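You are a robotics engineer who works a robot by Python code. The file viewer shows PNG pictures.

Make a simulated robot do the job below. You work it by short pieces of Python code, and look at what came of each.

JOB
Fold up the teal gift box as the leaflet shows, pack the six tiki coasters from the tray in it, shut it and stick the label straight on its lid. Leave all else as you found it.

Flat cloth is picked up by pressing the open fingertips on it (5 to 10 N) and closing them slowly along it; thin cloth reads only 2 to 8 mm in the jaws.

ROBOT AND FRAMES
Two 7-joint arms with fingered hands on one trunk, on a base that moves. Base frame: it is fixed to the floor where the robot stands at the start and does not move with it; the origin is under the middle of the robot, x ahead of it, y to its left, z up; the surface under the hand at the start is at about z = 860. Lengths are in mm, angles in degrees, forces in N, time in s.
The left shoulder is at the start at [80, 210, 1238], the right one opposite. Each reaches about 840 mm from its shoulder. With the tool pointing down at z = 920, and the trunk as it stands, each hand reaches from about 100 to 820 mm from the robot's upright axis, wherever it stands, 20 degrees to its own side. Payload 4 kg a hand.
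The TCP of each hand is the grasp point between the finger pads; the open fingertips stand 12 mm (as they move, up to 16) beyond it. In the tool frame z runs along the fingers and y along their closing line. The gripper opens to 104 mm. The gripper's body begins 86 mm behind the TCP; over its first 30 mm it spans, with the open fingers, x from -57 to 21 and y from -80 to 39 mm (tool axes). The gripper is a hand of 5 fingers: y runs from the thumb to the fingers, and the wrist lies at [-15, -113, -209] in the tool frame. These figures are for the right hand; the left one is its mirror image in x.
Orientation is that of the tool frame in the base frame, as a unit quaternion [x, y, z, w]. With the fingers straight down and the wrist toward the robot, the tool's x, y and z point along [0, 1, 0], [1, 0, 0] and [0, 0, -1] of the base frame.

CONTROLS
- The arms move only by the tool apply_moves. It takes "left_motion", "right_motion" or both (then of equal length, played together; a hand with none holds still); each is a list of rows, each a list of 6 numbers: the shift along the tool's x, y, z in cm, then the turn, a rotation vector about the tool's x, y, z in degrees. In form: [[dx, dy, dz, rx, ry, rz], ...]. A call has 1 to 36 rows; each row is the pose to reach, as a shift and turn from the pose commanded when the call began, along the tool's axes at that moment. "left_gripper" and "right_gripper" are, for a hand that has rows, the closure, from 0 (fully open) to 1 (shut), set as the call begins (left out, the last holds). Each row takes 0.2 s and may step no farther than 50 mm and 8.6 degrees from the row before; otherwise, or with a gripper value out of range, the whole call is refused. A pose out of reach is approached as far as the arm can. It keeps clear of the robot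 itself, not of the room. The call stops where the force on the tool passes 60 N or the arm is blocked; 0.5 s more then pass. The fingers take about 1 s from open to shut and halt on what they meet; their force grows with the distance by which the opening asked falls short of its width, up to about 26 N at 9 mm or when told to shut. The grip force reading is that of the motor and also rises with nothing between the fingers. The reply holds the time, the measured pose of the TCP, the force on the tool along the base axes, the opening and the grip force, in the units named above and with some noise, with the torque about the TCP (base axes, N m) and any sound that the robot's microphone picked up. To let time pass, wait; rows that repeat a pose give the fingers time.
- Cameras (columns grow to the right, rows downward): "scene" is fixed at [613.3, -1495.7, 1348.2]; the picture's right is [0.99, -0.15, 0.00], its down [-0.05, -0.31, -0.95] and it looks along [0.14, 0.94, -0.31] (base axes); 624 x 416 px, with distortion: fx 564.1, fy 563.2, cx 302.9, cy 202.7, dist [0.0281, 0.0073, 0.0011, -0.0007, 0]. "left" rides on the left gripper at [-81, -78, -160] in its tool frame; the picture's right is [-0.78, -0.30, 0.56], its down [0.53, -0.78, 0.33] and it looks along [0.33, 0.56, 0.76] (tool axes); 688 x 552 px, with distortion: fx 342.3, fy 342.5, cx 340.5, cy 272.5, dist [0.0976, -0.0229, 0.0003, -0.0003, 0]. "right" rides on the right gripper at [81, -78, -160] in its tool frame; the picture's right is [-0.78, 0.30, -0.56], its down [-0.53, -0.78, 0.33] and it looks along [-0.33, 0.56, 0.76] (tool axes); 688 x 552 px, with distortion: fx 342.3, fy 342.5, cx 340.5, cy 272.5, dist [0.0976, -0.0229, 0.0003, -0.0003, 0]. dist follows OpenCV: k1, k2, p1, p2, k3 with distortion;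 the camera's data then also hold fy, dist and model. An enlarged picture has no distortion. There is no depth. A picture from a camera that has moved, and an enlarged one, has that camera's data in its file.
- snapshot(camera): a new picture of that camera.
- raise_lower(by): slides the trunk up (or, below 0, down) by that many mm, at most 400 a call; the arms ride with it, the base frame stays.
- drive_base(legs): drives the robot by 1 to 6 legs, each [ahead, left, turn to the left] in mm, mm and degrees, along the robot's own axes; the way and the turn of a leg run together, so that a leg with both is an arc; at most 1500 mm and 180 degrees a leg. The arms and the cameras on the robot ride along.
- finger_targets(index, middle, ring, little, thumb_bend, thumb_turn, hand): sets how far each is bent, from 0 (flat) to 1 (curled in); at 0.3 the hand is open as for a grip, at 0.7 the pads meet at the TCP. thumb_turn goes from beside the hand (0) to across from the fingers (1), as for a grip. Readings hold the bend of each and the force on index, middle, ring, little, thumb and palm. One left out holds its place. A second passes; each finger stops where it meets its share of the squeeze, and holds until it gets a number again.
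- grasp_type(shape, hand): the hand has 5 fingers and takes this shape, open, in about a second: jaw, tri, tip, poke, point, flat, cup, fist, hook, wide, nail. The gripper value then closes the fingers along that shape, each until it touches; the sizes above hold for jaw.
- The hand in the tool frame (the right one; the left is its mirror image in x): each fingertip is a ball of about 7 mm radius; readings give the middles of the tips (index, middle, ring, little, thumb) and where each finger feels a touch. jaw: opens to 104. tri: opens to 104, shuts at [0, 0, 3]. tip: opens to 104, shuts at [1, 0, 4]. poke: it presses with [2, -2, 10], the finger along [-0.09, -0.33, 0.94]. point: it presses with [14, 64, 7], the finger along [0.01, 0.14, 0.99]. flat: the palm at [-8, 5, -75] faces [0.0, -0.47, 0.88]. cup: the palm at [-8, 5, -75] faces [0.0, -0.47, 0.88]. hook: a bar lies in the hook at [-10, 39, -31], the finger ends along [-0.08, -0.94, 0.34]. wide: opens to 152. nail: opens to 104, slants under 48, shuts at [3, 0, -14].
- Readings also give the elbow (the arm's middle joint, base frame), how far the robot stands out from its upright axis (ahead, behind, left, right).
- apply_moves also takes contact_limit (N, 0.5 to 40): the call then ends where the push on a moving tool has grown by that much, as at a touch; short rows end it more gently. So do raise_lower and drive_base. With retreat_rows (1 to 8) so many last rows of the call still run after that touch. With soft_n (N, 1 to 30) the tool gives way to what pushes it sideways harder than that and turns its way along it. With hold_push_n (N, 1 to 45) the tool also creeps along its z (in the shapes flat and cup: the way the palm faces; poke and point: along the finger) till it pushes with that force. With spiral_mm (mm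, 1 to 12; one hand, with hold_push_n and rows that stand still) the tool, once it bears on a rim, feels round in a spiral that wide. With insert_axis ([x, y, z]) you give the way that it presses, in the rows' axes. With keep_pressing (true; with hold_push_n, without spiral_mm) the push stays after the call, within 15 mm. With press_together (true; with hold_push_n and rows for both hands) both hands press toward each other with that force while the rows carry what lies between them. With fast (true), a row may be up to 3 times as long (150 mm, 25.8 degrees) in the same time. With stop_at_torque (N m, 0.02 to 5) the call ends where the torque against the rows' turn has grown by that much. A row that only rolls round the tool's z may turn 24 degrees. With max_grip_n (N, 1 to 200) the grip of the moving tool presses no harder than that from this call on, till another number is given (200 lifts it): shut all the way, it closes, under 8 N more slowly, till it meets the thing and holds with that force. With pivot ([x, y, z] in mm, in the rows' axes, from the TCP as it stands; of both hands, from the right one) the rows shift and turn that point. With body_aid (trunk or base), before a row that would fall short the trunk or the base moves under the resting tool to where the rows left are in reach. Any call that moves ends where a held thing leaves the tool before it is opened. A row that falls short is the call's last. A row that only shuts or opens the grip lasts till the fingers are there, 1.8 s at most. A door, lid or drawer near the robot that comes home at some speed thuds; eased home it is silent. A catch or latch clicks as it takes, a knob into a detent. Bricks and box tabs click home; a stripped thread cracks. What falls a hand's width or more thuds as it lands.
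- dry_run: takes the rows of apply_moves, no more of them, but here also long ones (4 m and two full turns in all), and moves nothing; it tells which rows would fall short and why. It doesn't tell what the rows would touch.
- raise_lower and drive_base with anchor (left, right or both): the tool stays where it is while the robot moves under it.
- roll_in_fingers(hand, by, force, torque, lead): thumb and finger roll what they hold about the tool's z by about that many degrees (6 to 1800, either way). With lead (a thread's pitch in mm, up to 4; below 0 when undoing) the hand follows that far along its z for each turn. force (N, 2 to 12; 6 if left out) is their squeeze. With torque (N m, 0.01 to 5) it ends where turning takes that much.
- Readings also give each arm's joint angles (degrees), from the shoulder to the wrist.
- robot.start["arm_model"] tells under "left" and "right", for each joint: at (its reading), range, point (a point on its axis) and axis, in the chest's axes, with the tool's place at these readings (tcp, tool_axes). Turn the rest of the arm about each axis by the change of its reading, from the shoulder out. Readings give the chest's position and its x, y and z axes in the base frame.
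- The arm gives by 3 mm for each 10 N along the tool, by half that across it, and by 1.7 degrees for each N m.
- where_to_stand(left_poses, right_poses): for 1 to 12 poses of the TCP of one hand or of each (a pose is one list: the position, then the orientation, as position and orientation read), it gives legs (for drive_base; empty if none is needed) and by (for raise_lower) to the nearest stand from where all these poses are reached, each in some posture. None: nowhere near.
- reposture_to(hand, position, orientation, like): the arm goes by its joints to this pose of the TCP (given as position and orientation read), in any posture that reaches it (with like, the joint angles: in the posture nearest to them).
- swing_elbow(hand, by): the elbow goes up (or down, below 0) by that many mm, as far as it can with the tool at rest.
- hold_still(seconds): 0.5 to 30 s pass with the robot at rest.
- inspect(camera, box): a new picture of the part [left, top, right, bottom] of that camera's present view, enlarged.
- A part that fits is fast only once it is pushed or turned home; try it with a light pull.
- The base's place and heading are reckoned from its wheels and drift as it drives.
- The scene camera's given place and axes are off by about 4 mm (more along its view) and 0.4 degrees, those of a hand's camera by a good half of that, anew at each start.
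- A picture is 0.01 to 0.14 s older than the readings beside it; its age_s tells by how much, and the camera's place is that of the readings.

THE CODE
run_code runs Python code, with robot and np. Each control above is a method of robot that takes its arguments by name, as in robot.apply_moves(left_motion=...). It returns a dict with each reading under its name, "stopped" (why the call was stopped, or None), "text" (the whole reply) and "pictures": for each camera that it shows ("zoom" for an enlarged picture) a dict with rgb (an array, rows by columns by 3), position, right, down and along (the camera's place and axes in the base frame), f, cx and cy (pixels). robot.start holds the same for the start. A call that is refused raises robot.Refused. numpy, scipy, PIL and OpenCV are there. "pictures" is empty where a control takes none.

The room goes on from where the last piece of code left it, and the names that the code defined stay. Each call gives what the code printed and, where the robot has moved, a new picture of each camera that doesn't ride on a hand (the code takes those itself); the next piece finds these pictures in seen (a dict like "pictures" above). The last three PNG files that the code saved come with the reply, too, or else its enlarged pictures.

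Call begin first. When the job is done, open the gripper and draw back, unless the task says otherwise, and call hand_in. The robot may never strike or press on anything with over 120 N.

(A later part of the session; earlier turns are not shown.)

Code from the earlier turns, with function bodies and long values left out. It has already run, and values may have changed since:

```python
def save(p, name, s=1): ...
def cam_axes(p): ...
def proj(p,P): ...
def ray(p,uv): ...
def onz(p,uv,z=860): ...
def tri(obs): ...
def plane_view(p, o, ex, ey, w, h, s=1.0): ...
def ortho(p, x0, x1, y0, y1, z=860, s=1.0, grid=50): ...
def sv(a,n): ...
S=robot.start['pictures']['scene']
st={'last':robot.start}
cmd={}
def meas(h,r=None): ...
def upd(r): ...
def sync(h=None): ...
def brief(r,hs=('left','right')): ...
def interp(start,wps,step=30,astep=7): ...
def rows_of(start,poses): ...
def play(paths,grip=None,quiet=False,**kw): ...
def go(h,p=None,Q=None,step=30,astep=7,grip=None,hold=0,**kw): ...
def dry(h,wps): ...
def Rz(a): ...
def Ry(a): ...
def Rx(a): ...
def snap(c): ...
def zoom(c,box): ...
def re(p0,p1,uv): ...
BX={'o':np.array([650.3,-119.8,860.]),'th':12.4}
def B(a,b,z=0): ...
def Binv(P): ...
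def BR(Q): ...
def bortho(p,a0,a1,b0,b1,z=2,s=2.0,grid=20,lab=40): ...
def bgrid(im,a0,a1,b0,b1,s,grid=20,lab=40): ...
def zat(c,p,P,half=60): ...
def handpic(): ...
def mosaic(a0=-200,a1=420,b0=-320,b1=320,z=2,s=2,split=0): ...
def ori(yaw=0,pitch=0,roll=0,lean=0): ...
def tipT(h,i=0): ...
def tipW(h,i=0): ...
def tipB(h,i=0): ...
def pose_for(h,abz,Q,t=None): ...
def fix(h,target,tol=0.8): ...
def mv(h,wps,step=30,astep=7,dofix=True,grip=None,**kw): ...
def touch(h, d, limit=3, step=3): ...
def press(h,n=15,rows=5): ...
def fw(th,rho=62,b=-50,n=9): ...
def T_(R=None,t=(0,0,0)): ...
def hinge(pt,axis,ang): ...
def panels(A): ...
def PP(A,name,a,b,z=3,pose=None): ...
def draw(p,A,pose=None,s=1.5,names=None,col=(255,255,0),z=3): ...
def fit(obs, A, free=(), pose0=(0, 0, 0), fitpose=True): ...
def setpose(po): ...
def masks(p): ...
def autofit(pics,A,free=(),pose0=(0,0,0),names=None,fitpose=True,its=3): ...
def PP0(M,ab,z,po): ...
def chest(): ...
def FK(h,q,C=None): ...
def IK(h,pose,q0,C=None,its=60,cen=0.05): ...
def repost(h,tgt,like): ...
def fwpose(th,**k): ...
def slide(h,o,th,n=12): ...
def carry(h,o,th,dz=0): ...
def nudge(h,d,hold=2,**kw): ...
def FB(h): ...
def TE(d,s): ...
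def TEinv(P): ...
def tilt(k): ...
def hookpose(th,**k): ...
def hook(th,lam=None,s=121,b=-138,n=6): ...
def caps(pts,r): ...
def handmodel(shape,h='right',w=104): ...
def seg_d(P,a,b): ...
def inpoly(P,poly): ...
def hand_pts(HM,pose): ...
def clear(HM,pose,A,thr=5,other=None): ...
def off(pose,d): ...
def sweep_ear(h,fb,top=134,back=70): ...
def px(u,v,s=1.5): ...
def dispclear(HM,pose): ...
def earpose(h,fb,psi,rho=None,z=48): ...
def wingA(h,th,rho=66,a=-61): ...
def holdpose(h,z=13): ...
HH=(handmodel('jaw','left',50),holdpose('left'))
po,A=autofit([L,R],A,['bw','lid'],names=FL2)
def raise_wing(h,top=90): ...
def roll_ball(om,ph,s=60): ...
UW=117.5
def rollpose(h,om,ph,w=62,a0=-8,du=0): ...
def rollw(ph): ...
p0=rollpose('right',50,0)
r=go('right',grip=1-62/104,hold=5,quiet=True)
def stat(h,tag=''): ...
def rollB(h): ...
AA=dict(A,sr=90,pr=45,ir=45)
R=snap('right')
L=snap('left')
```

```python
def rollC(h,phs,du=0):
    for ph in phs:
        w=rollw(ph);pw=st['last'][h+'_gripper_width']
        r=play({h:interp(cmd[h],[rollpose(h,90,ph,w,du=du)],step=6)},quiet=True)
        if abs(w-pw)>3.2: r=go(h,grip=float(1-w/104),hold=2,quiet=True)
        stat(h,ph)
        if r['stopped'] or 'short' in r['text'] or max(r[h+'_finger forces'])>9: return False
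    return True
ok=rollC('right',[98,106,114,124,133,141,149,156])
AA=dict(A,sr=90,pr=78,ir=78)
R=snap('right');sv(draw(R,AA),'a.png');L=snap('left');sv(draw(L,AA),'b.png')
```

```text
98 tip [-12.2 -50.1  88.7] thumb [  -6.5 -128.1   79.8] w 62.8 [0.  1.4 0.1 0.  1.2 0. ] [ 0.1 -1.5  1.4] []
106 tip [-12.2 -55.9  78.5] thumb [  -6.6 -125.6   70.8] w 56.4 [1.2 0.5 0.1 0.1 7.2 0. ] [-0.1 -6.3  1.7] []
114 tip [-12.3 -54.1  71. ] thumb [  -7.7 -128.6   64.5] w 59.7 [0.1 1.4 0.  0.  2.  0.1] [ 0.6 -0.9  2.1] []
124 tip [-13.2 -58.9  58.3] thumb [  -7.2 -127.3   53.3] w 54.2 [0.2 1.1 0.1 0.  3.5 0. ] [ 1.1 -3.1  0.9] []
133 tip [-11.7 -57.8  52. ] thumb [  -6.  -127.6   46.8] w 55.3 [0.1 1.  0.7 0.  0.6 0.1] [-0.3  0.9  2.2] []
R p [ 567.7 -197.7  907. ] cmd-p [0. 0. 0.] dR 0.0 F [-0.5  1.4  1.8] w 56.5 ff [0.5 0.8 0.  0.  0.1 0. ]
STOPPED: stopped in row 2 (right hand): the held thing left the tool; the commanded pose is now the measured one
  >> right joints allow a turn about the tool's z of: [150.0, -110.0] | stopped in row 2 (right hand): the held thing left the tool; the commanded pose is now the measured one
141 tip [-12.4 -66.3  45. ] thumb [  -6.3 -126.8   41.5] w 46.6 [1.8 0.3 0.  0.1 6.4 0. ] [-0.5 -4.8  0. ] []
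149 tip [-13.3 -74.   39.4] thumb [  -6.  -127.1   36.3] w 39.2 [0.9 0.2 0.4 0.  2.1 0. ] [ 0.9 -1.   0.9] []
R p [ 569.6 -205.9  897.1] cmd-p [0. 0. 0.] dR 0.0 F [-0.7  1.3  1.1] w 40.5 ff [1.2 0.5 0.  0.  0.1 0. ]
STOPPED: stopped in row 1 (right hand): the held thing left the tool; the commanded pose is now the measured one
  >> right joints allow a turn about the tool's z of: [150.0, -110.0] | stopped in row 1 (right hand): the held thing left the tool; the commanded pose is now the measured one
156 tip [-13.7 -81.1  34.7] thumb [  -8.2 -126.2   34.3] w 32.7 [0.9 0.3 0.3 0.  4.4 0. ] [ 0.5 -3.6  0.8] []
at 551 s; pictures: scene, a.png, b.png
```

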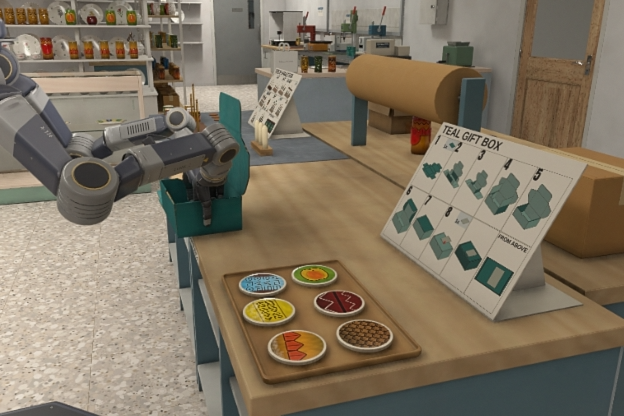

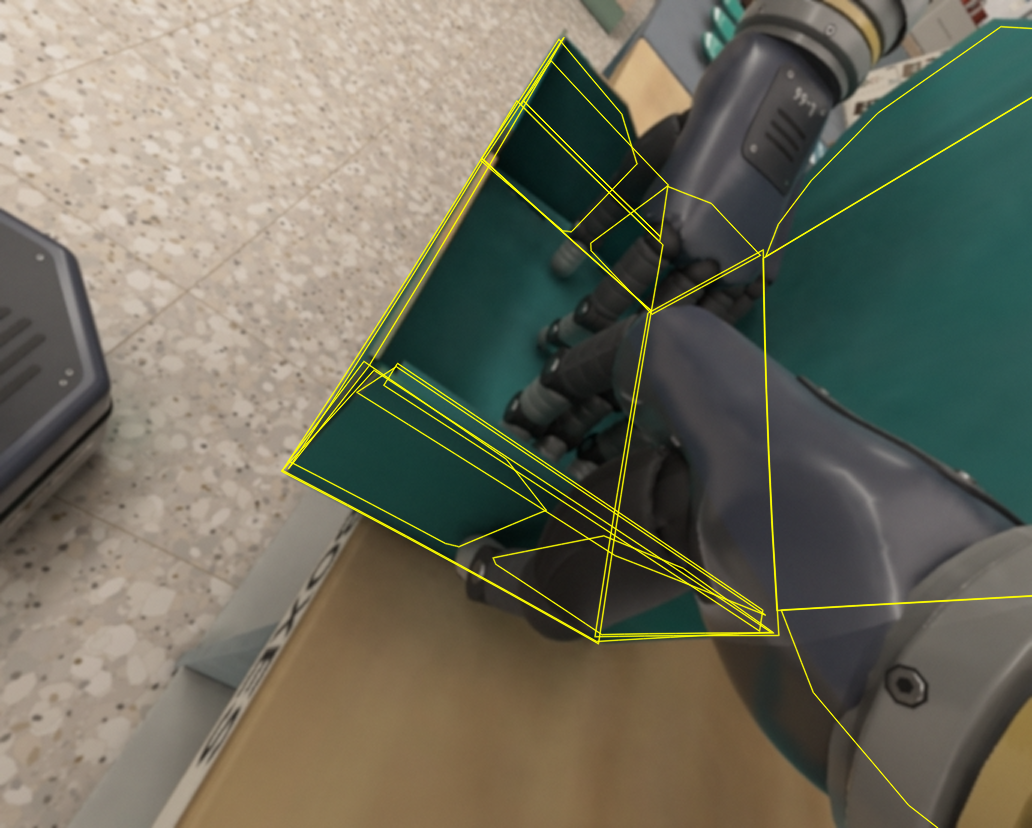

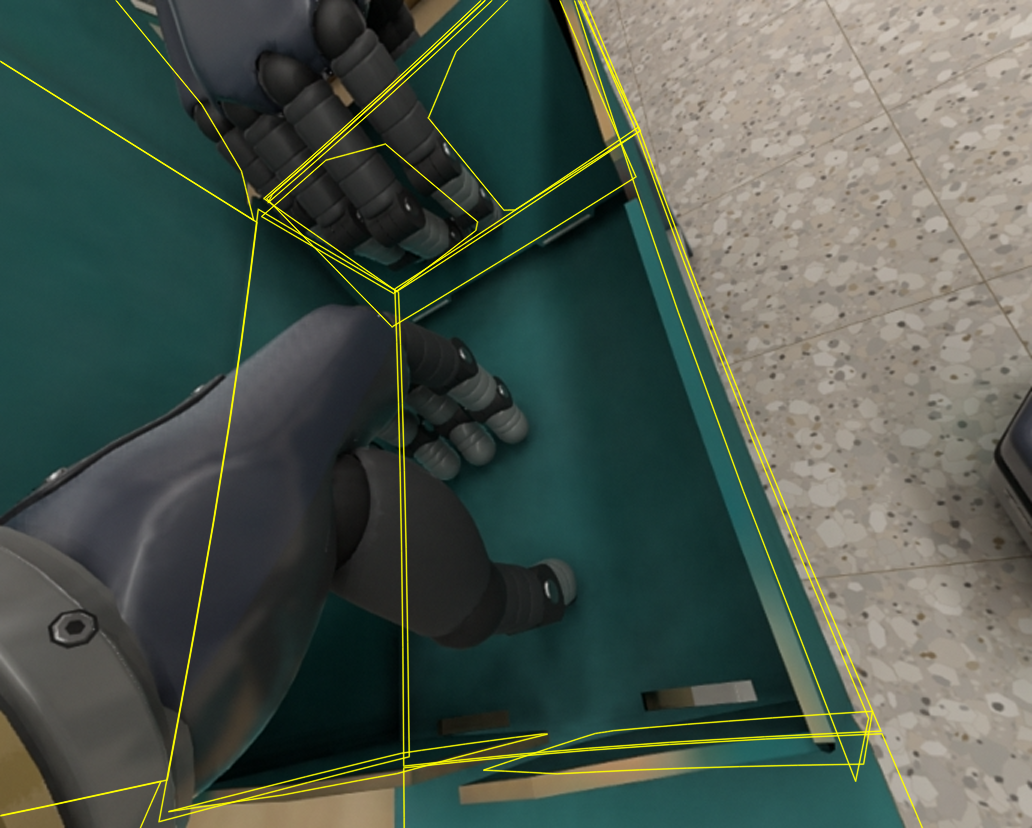

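```python
ok=rollC('right',[162,168,174],du=1)
print(st['last']['text'][-400:])
L=snap('left');sv(draw(L,dict(A,sr=90,pr=87,ir=87),names=['ir','base']),'a.png')
r=play({'right':interp(cmd['right'],[rollpose('right',90,180,10,du=0.5)],step=3)},quiet=True)
r=go('right',grip=0.93,hold=4,max_grip_n=20);stat('right')
save(zoom('left',[150,40,450,280]),'b.png',1.5)
```

```text
162 tip [-16.4 -84.4  32.8] thumb [ -10.6 -126.    31.8] w 30.8 [0.8 0.4 0.1 0.  3.  0. ] [-0.5 -2.5  0.9] []
168 tip [-14.6 -89.   29.6] thumb [  -9.3 -127.8   30.4] w 26.2 [ 5.1  2.4  0.   0.  10.7  0. ] [ 0.9 -3.7  4.1] []
 56.5, -71.7, 70.9, 88.3, -77.9, -67.9]
right_elbow: [380.6, -520.1, 1069.1]
right joints allow a turn about the tool's z of: [150.0, -110.0]
trunk travel left (down, up): [-612.0, 228.0]
robot x, y, heading: [50.3, -205.1, 13.1]
stands out: [585.0, 270.0, 330.0, 457.0]
chest position: [48.8, -209.1, 1237.9]
chest axes: [[0.9752, 0.2214, -0.0008], [-0.2214, 0.9752, 0.0012], [0.0011, -0.0009, 1.0]]
R p [ 569.1 -214.1  892.9] cmd-p [ 1.8 -2.5 -4.4] dR 0.6 F [-0.4  1.5  5.3] w 23.9 ff [11.3  5.4  1.4  0.  15.7  0.1]
  >> right joints allow a turn about the tool's z of: [150.0, -110.0]
 tip [-17.1 -90.9  29.7] thumb [  -9.1 -126.5   31.2] w 23.9 [11.3  5.4  1.4  0.  15.7  0.1] [-0.1  1.6  5.3] []
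at 557 s; pictures: scene, a.png, b.png
```

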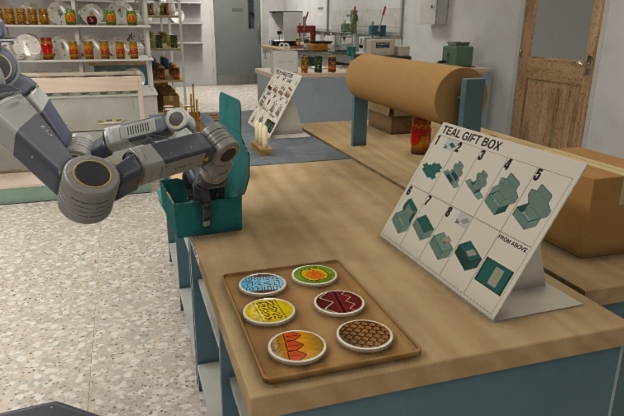

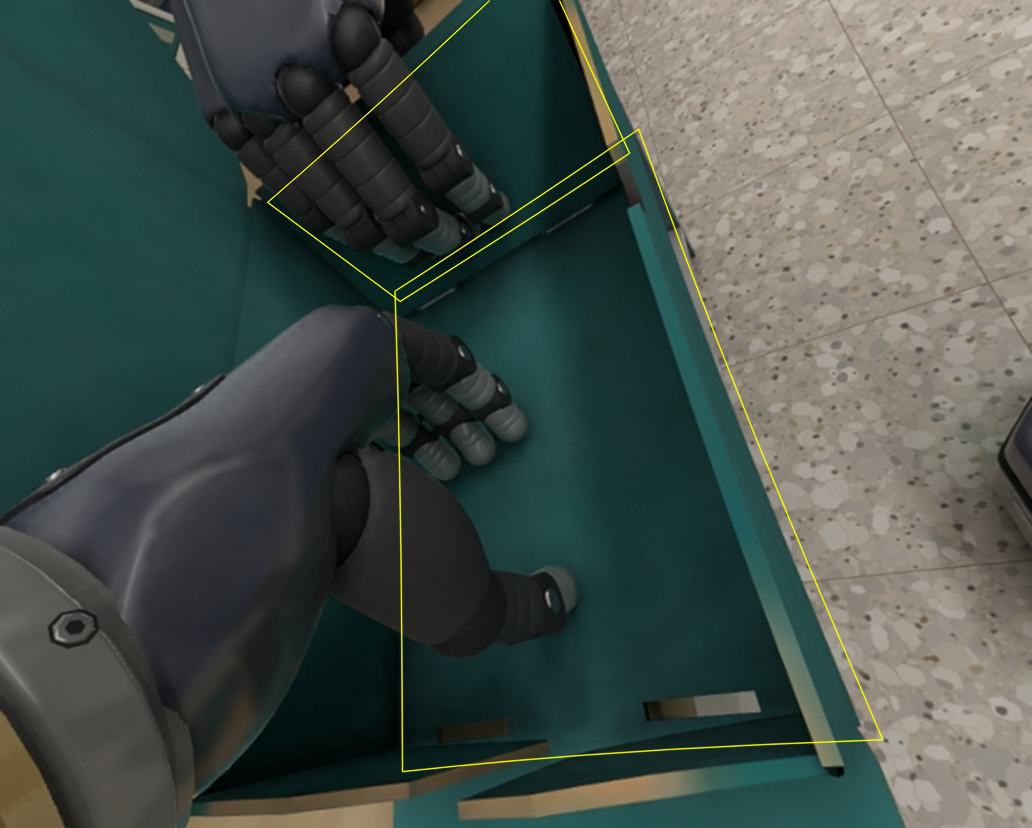

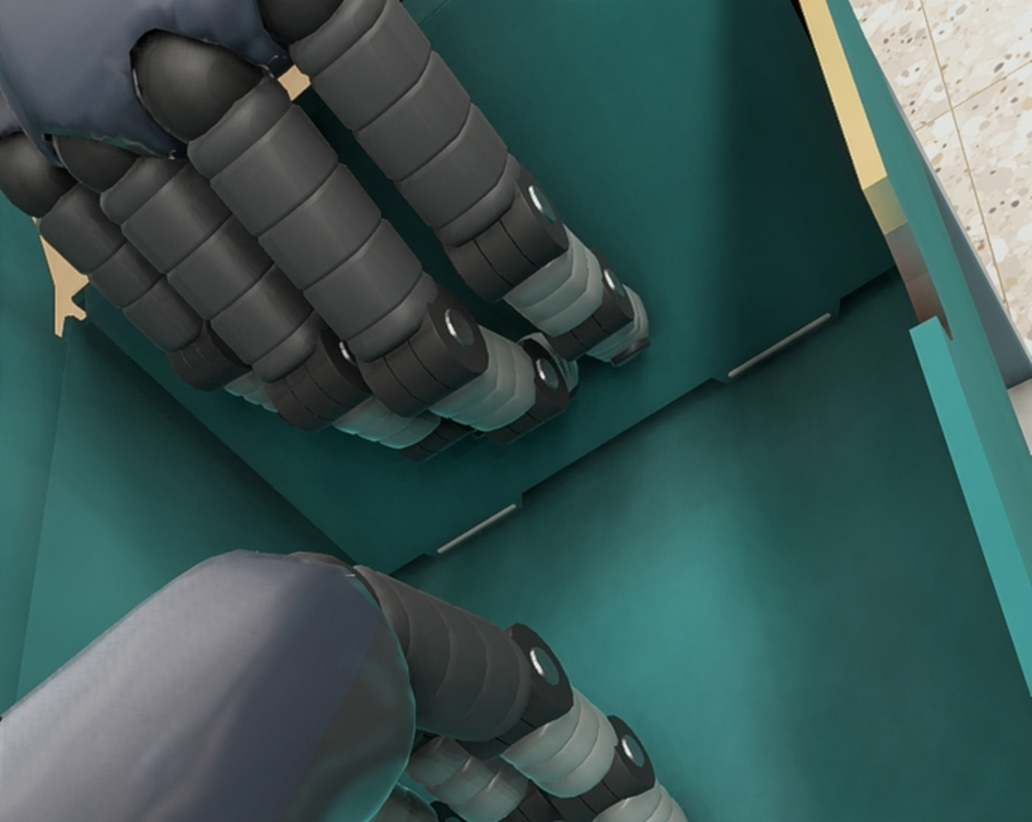

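```python
R=snap('right');save(R,'a.png',1.5)
save(zat('right',R,B(-74,-114,83),60),'b.png',1.5)
save(zat('scene',S,B(0,-114,60),52),'c.png',1.5)
```

```text
at 557 s; pictures: a.png, b.png, c.png
```

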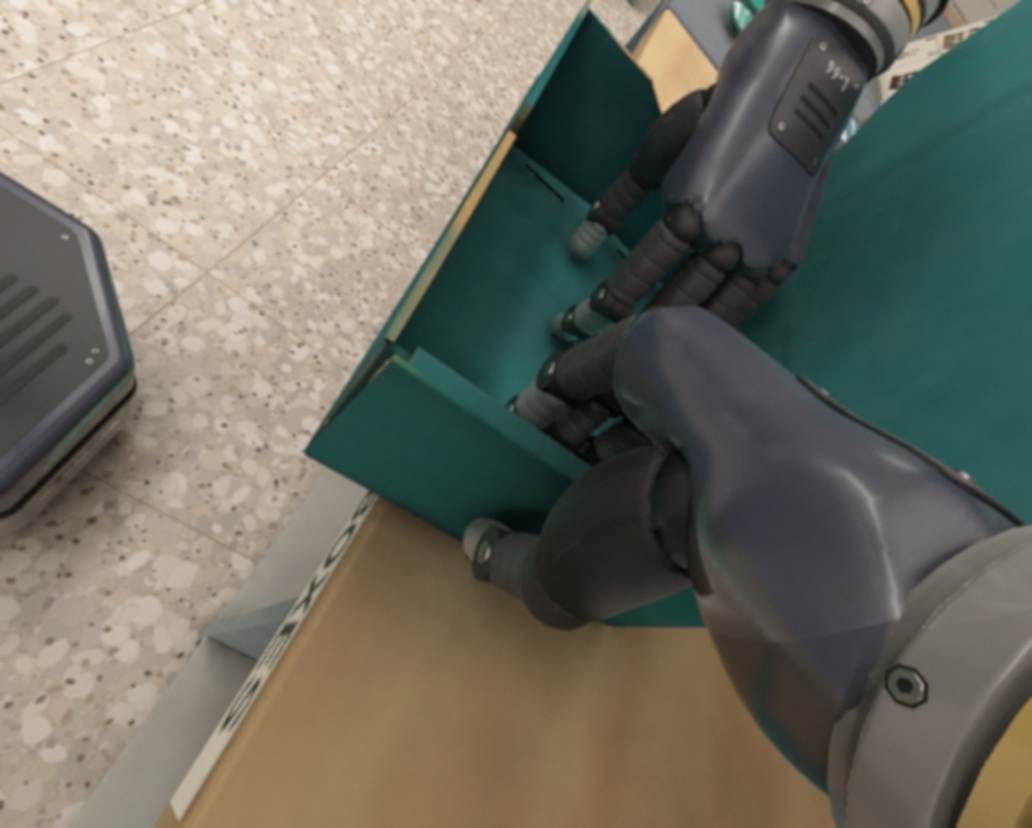

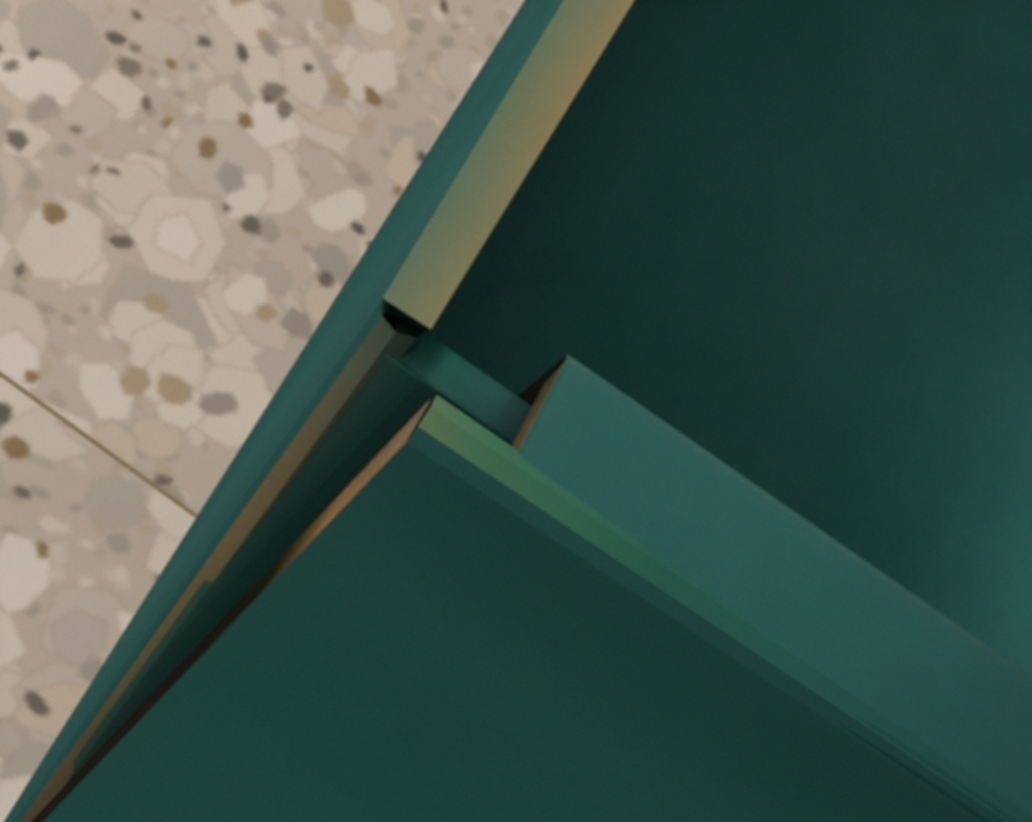

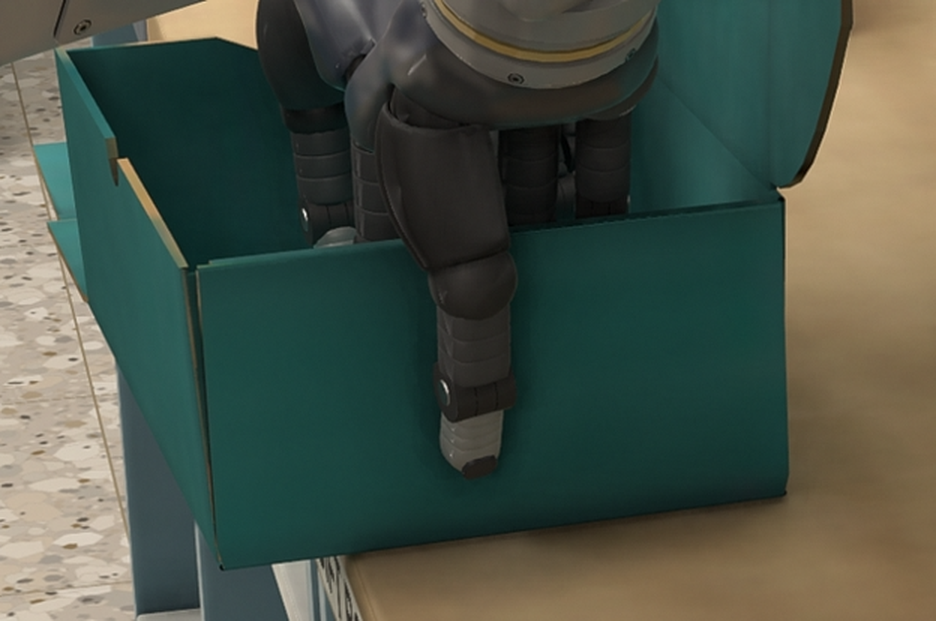

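```python
r=nudge('right',[0,0,4.5],step=1.5);stat('right')
r=go('right',grip=1.0,hold=8,max_grip_n=200);stat('right')
save(zoom('left',[150,40,450,280]),'b.png',1.5)
```

```text
tip [-17.  -92.6  30. ] thumb [  -9.6 -128.    31. ] w 23.6 [ 9.9  4.9  1.4  0.1 13.7  0. ] [1.2 1.4 0.5] []
R p [ 569.8 -217.4  893.8] cmd-p [ 1.1  0.8 -0.8] dR 0.3 F [ 1.3 -2.  -0.2] w 16.5 ff [10.6  5.2  1.2  0.2 19.6  0. ]
  >> right joints allow a turn about the tool's z of: [150.0, -110.0]
 tip [-16.4 -98.4  31.4] thumb [ -10.  -125.4   31.4] w 16.5 [10.6  5.2  1.2  0.2 19.6  0. ] [ 0.8 -2.2 -0.2] []
at 561 s; pictures: scene, b.png
```

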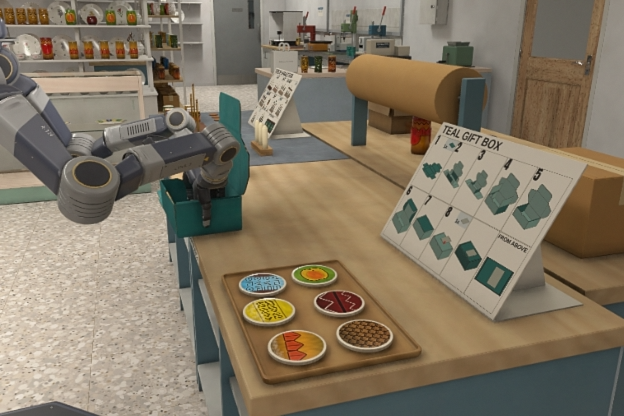

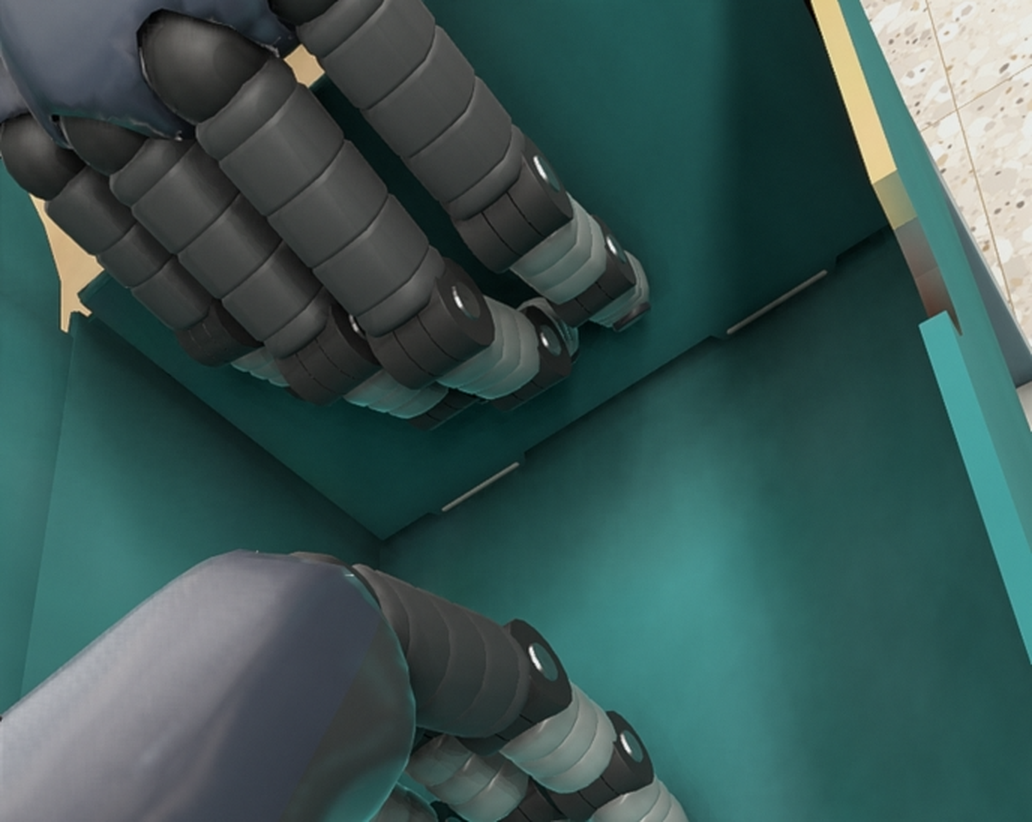

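```python
def extra(r): return [l for l in r['text'].split('\n') if l and not l.startswith(('left_','right_','time_s','trunk travel','robot x','stands out','chest','left joints','right joints'))]
r=go('right',grip=1.0,hold=6,quiet=True);stat('right');print(extra(r))
for i in range(3):
    if st['last']['right_gripper_width']<11: break
    r=nudge('right',[0,-1.5,1],hold=4,step=1);stat('right');print(extra(r))
save(zoom('left',[150,40,450,280]),'b.png',1.5)
```

```text
tip [ -14.6 -104.5   30. ] thumb [ -10.1 -123.9   30.7] w 11.0 [ 9.   3.8  0.1  0.  19.2  0.1] [-0.  -6.4  0.5] []
[]
 tip [ -16.6 -106.5   29.1] thumb [  -9.7 -124.3   30.7] w 8.4 [ 9.4  5.2  1.5  1.9 21.5  0. ] [ 1.4 -3.5  0.2] []
[]
at 565 s; pictures: scene, b.png
```

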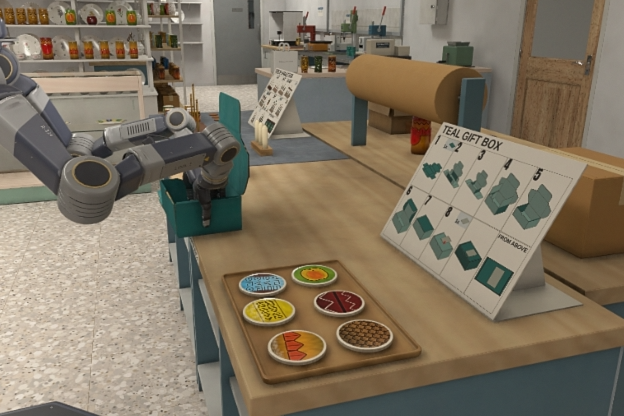

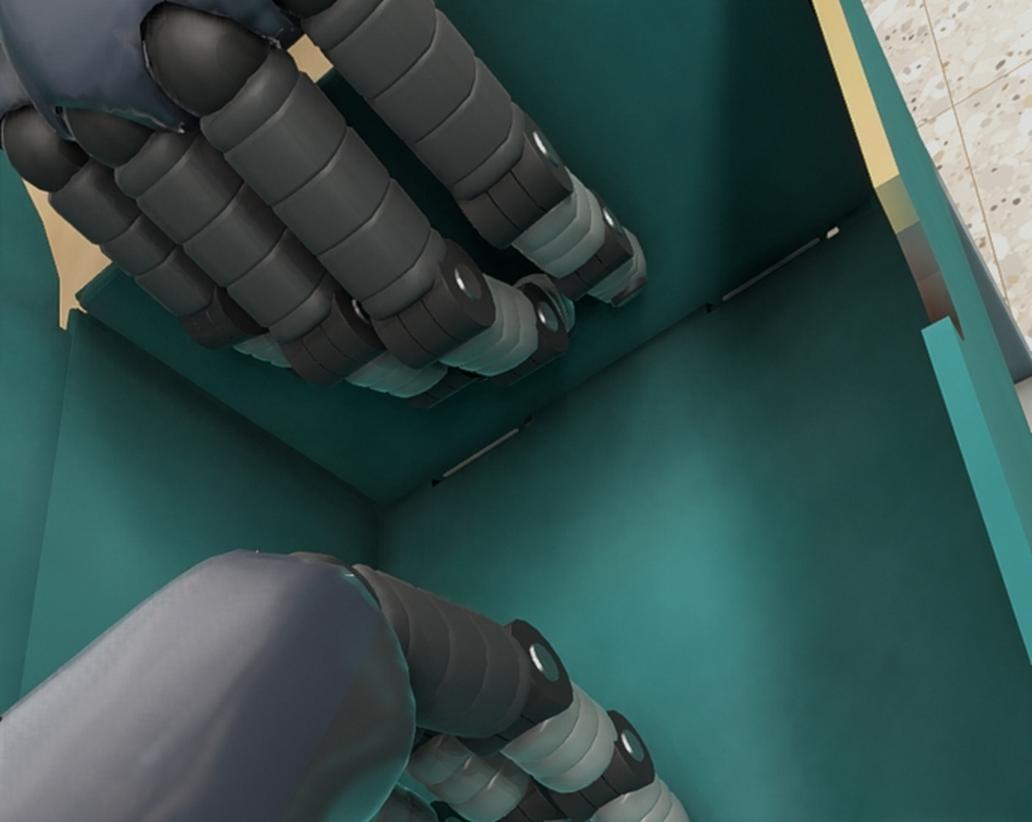

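```python
print([k for k in r.keys() if not k.startswith(('left_','right_'))])
save(zoom('left',[255,125,405,205]),'a.png',1.5)
for i in range(2):
    r=nudge('right',[0,-1,-2],hold=4,step=1);stat('right');print(extra(r))
save(zoom('left',[255,125,405,205]),'b.png',1.5)
```

```text
['stopped', 'text', 'time_s', "right joints allow a turn about the tool's z of", 'trunk travel left (down, up)', 'robot x, y, heading', 'stands out', 'chest position', 'chest axes', 'pictures']
 tip [ -15.2 -106.    28.6] thumb [  -9.3 -123.6   29.3] w 8.1 [ 8.8  6.   1.7  1.4 21.7  0.1] [-1.5 -4.1  0.2] []
[]
 tip [ -14.4 -107.1   29.8] thumb [  -9.5 -124.7   30.3] w 8.2 [ 8.8  6.7  2.9  1.2 22.2  0. ] [-1.8 -2.   2.8] []
[]
at 568 s; pictures: scene, a.png, b.png
```

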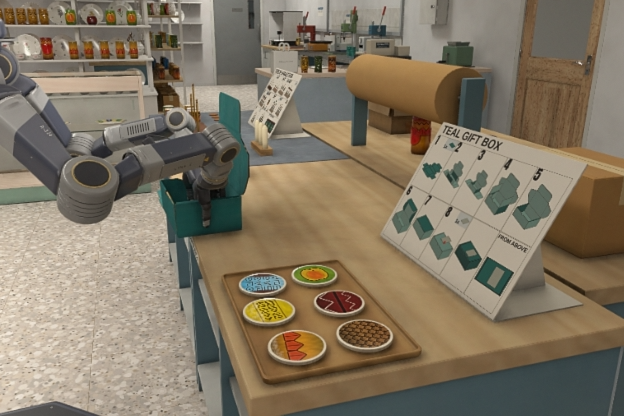

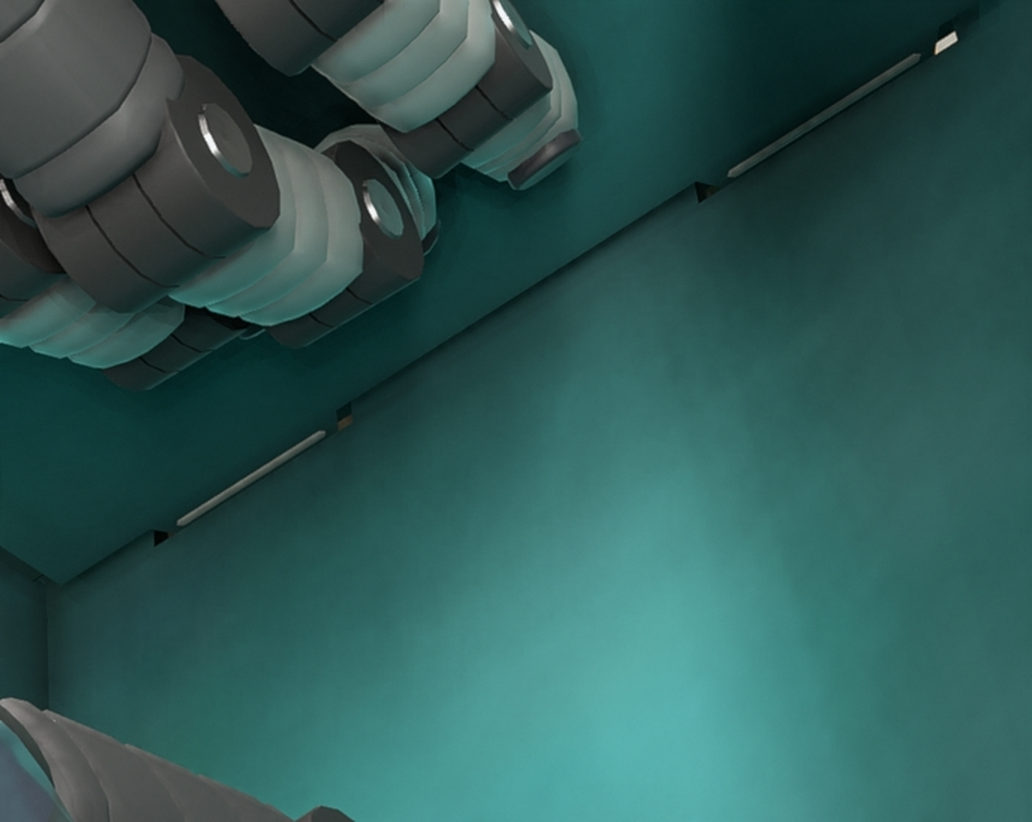

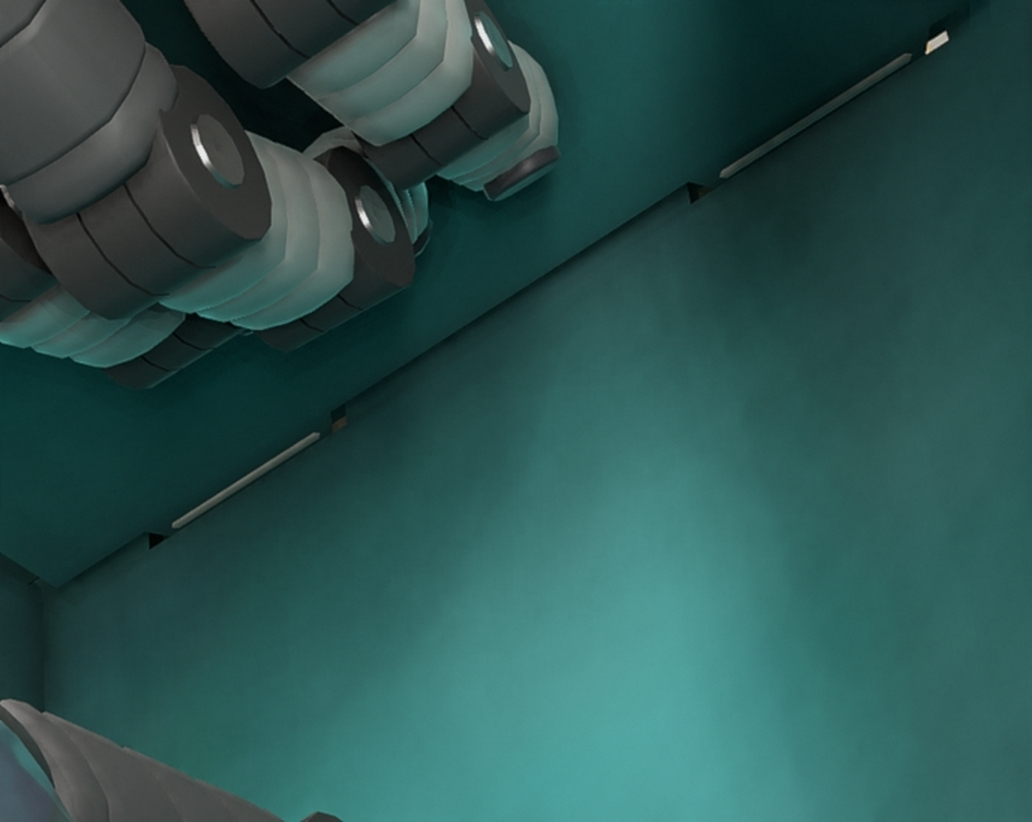

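```python
for i in range(2):
    r=nudge('right',[0,-0.5,-2],hold=4,step=1);stat('right');print(extra(r))
save(zoom('left',[255,125,405,205]),'a.png',1.5)
r=nudge('right',[0,0,3],hold=2,step=1)
for g in (0.88,0.8):
    r=go('right',grip=g,hold=4,quiet=True);stat('right');print(extra(r))
r=nudge('right',[0,-3,0],hold=2,step=1);stat('right')
save(zoom('left',[255,125,405,205]),'b.png',1.5)
```

```text
tip [ -14.5 -107.3   29.6] thumb [  -9.5 -124.9   30.1] w 8.6 [ 9.1  7.2  3.   1.7 22.5  0.1] [-0.6 -1.7  6.2] []
[]
 tip [ -16.2 -107.2   28.5] thumb [  -9.4 -124.9   29.8] w 9.0 [ 8.6  7.6  3.3  1.8 22.7  0. ] [-0.6 -2.2  9.7] []
[]
 tip [ -14.9 -105.6   26.2] thumb [  -9.4 -128.3   27.9] w 14.6 [1.  0.  0.1 0.  0.3 0. ] [0.3 0.8 0.3] ['heard: click, click']
['heard: click, click']
 tip [ -14.9 -100.3   25.2] thumb [  -8.3 -135.6   26.9] w 21.4 [0.  0.  0.  0.  0.1 0. ] [-0.5 -0.1  0.7] []
[]
 tip [ -13.8 -104.3   25.4] thumb [  -7.5 -140.2   26.3] w 21.4 [0.2 0.1 0.  0.  0.  0.1] [ 0.6  0.6 -0.5] []
at 577 s; pictures: scene, a.png, b.png
```

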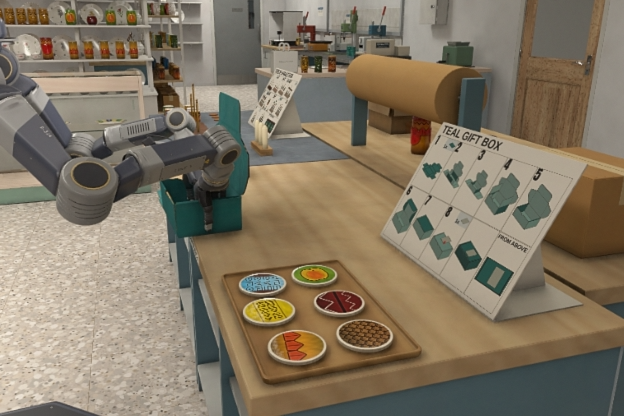

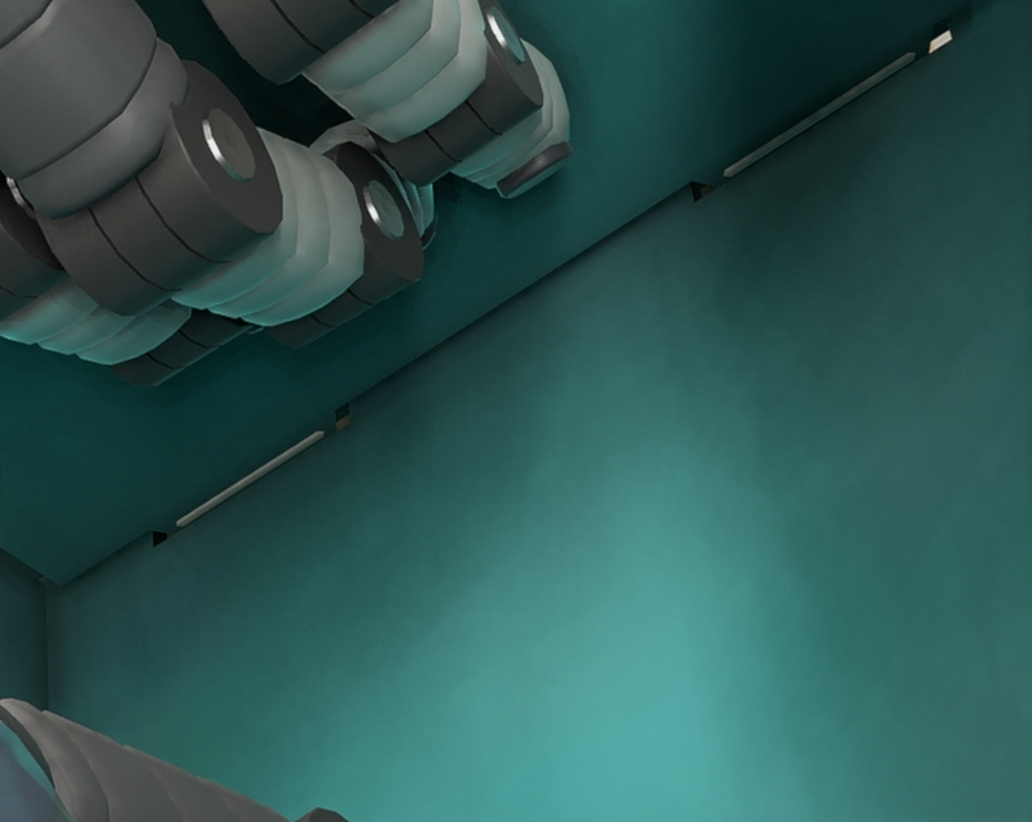

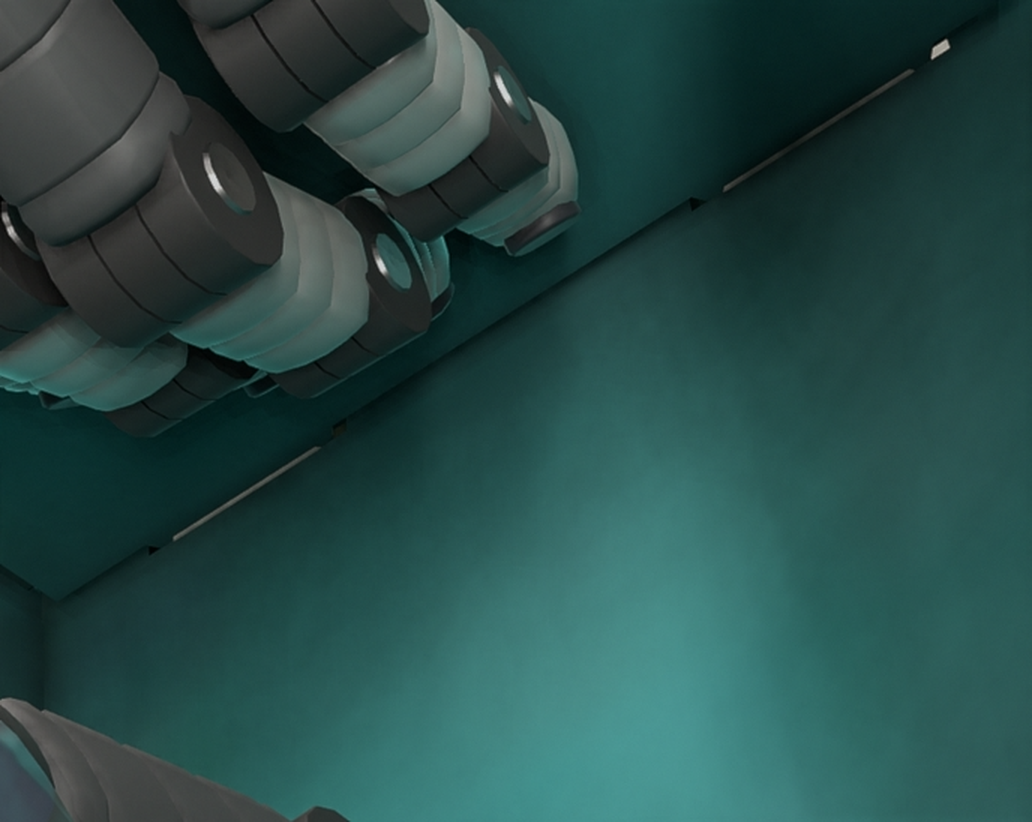

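```python
r=nudge('right',[0,5,0],hold=1,step=2)
r=go('right',grip=0.62,hold=3,quiet=True);stat('right')
sync('right')
mv('right',[off(cmd['right'],[0,0,100]),(B(-50,-220,220),ori(45,10))],step=20,dofix=False)
save(zoom('left',[200,20,450,220]),'c.png',1.5)
sync('left')
mv('left',[off(cmd['left'],[-5,0,125]),(B(-50,220,210),ori(-35,10))],step=20,dofix=False)
A.update(sr=90,pr=90,ir=90)
L=snap('left');R=snap('right')
FL3=['sl','il','dl','dr','tuck','lid','sr','base']
po,A=autofit([L,R],A,['bw','lid'],names=FL3);setpose(po);print(TEinv(BX['o']))
sv(draw(L,A),'a.png');sv(draw(R,A),'b.png')
```

```text
tip [-15.7 -90.8  26.2] thumb [  -9.3 -144.5   26.1] w 38.0 [0.  0.  0.  0.1 0.1 0. ] [ 0.5  0.3 -0.1] []
right tip [ -32.6 -198.   220.8] F [ 0.2 -1.6 -0.1] J [ 68.4  62.9 -59.4 106.4  83.7 -79.7 -17.7] elbow [-357.8 -450.8  231.4]
left tip [-29.4 197.2 202.5] F [-0.  -0.2  0.4] J [  37.1   36.6  -20.5  115.1   49.2 -105.4  -18.3] elbow [-310.4  326.   124.9]
pose [-0.5  1.7 -0.5] {'bw': 85.5, 'lid': 2.7} n [56, 79] med 1.55
BX {'o': array([ 552.4, -102.6,  860. ]), 'th': np.float64(12.507878978469591)}
[28.4  2.7  0. ]
at 587 s; pictures: scene, c.png, a.png, b.png
```

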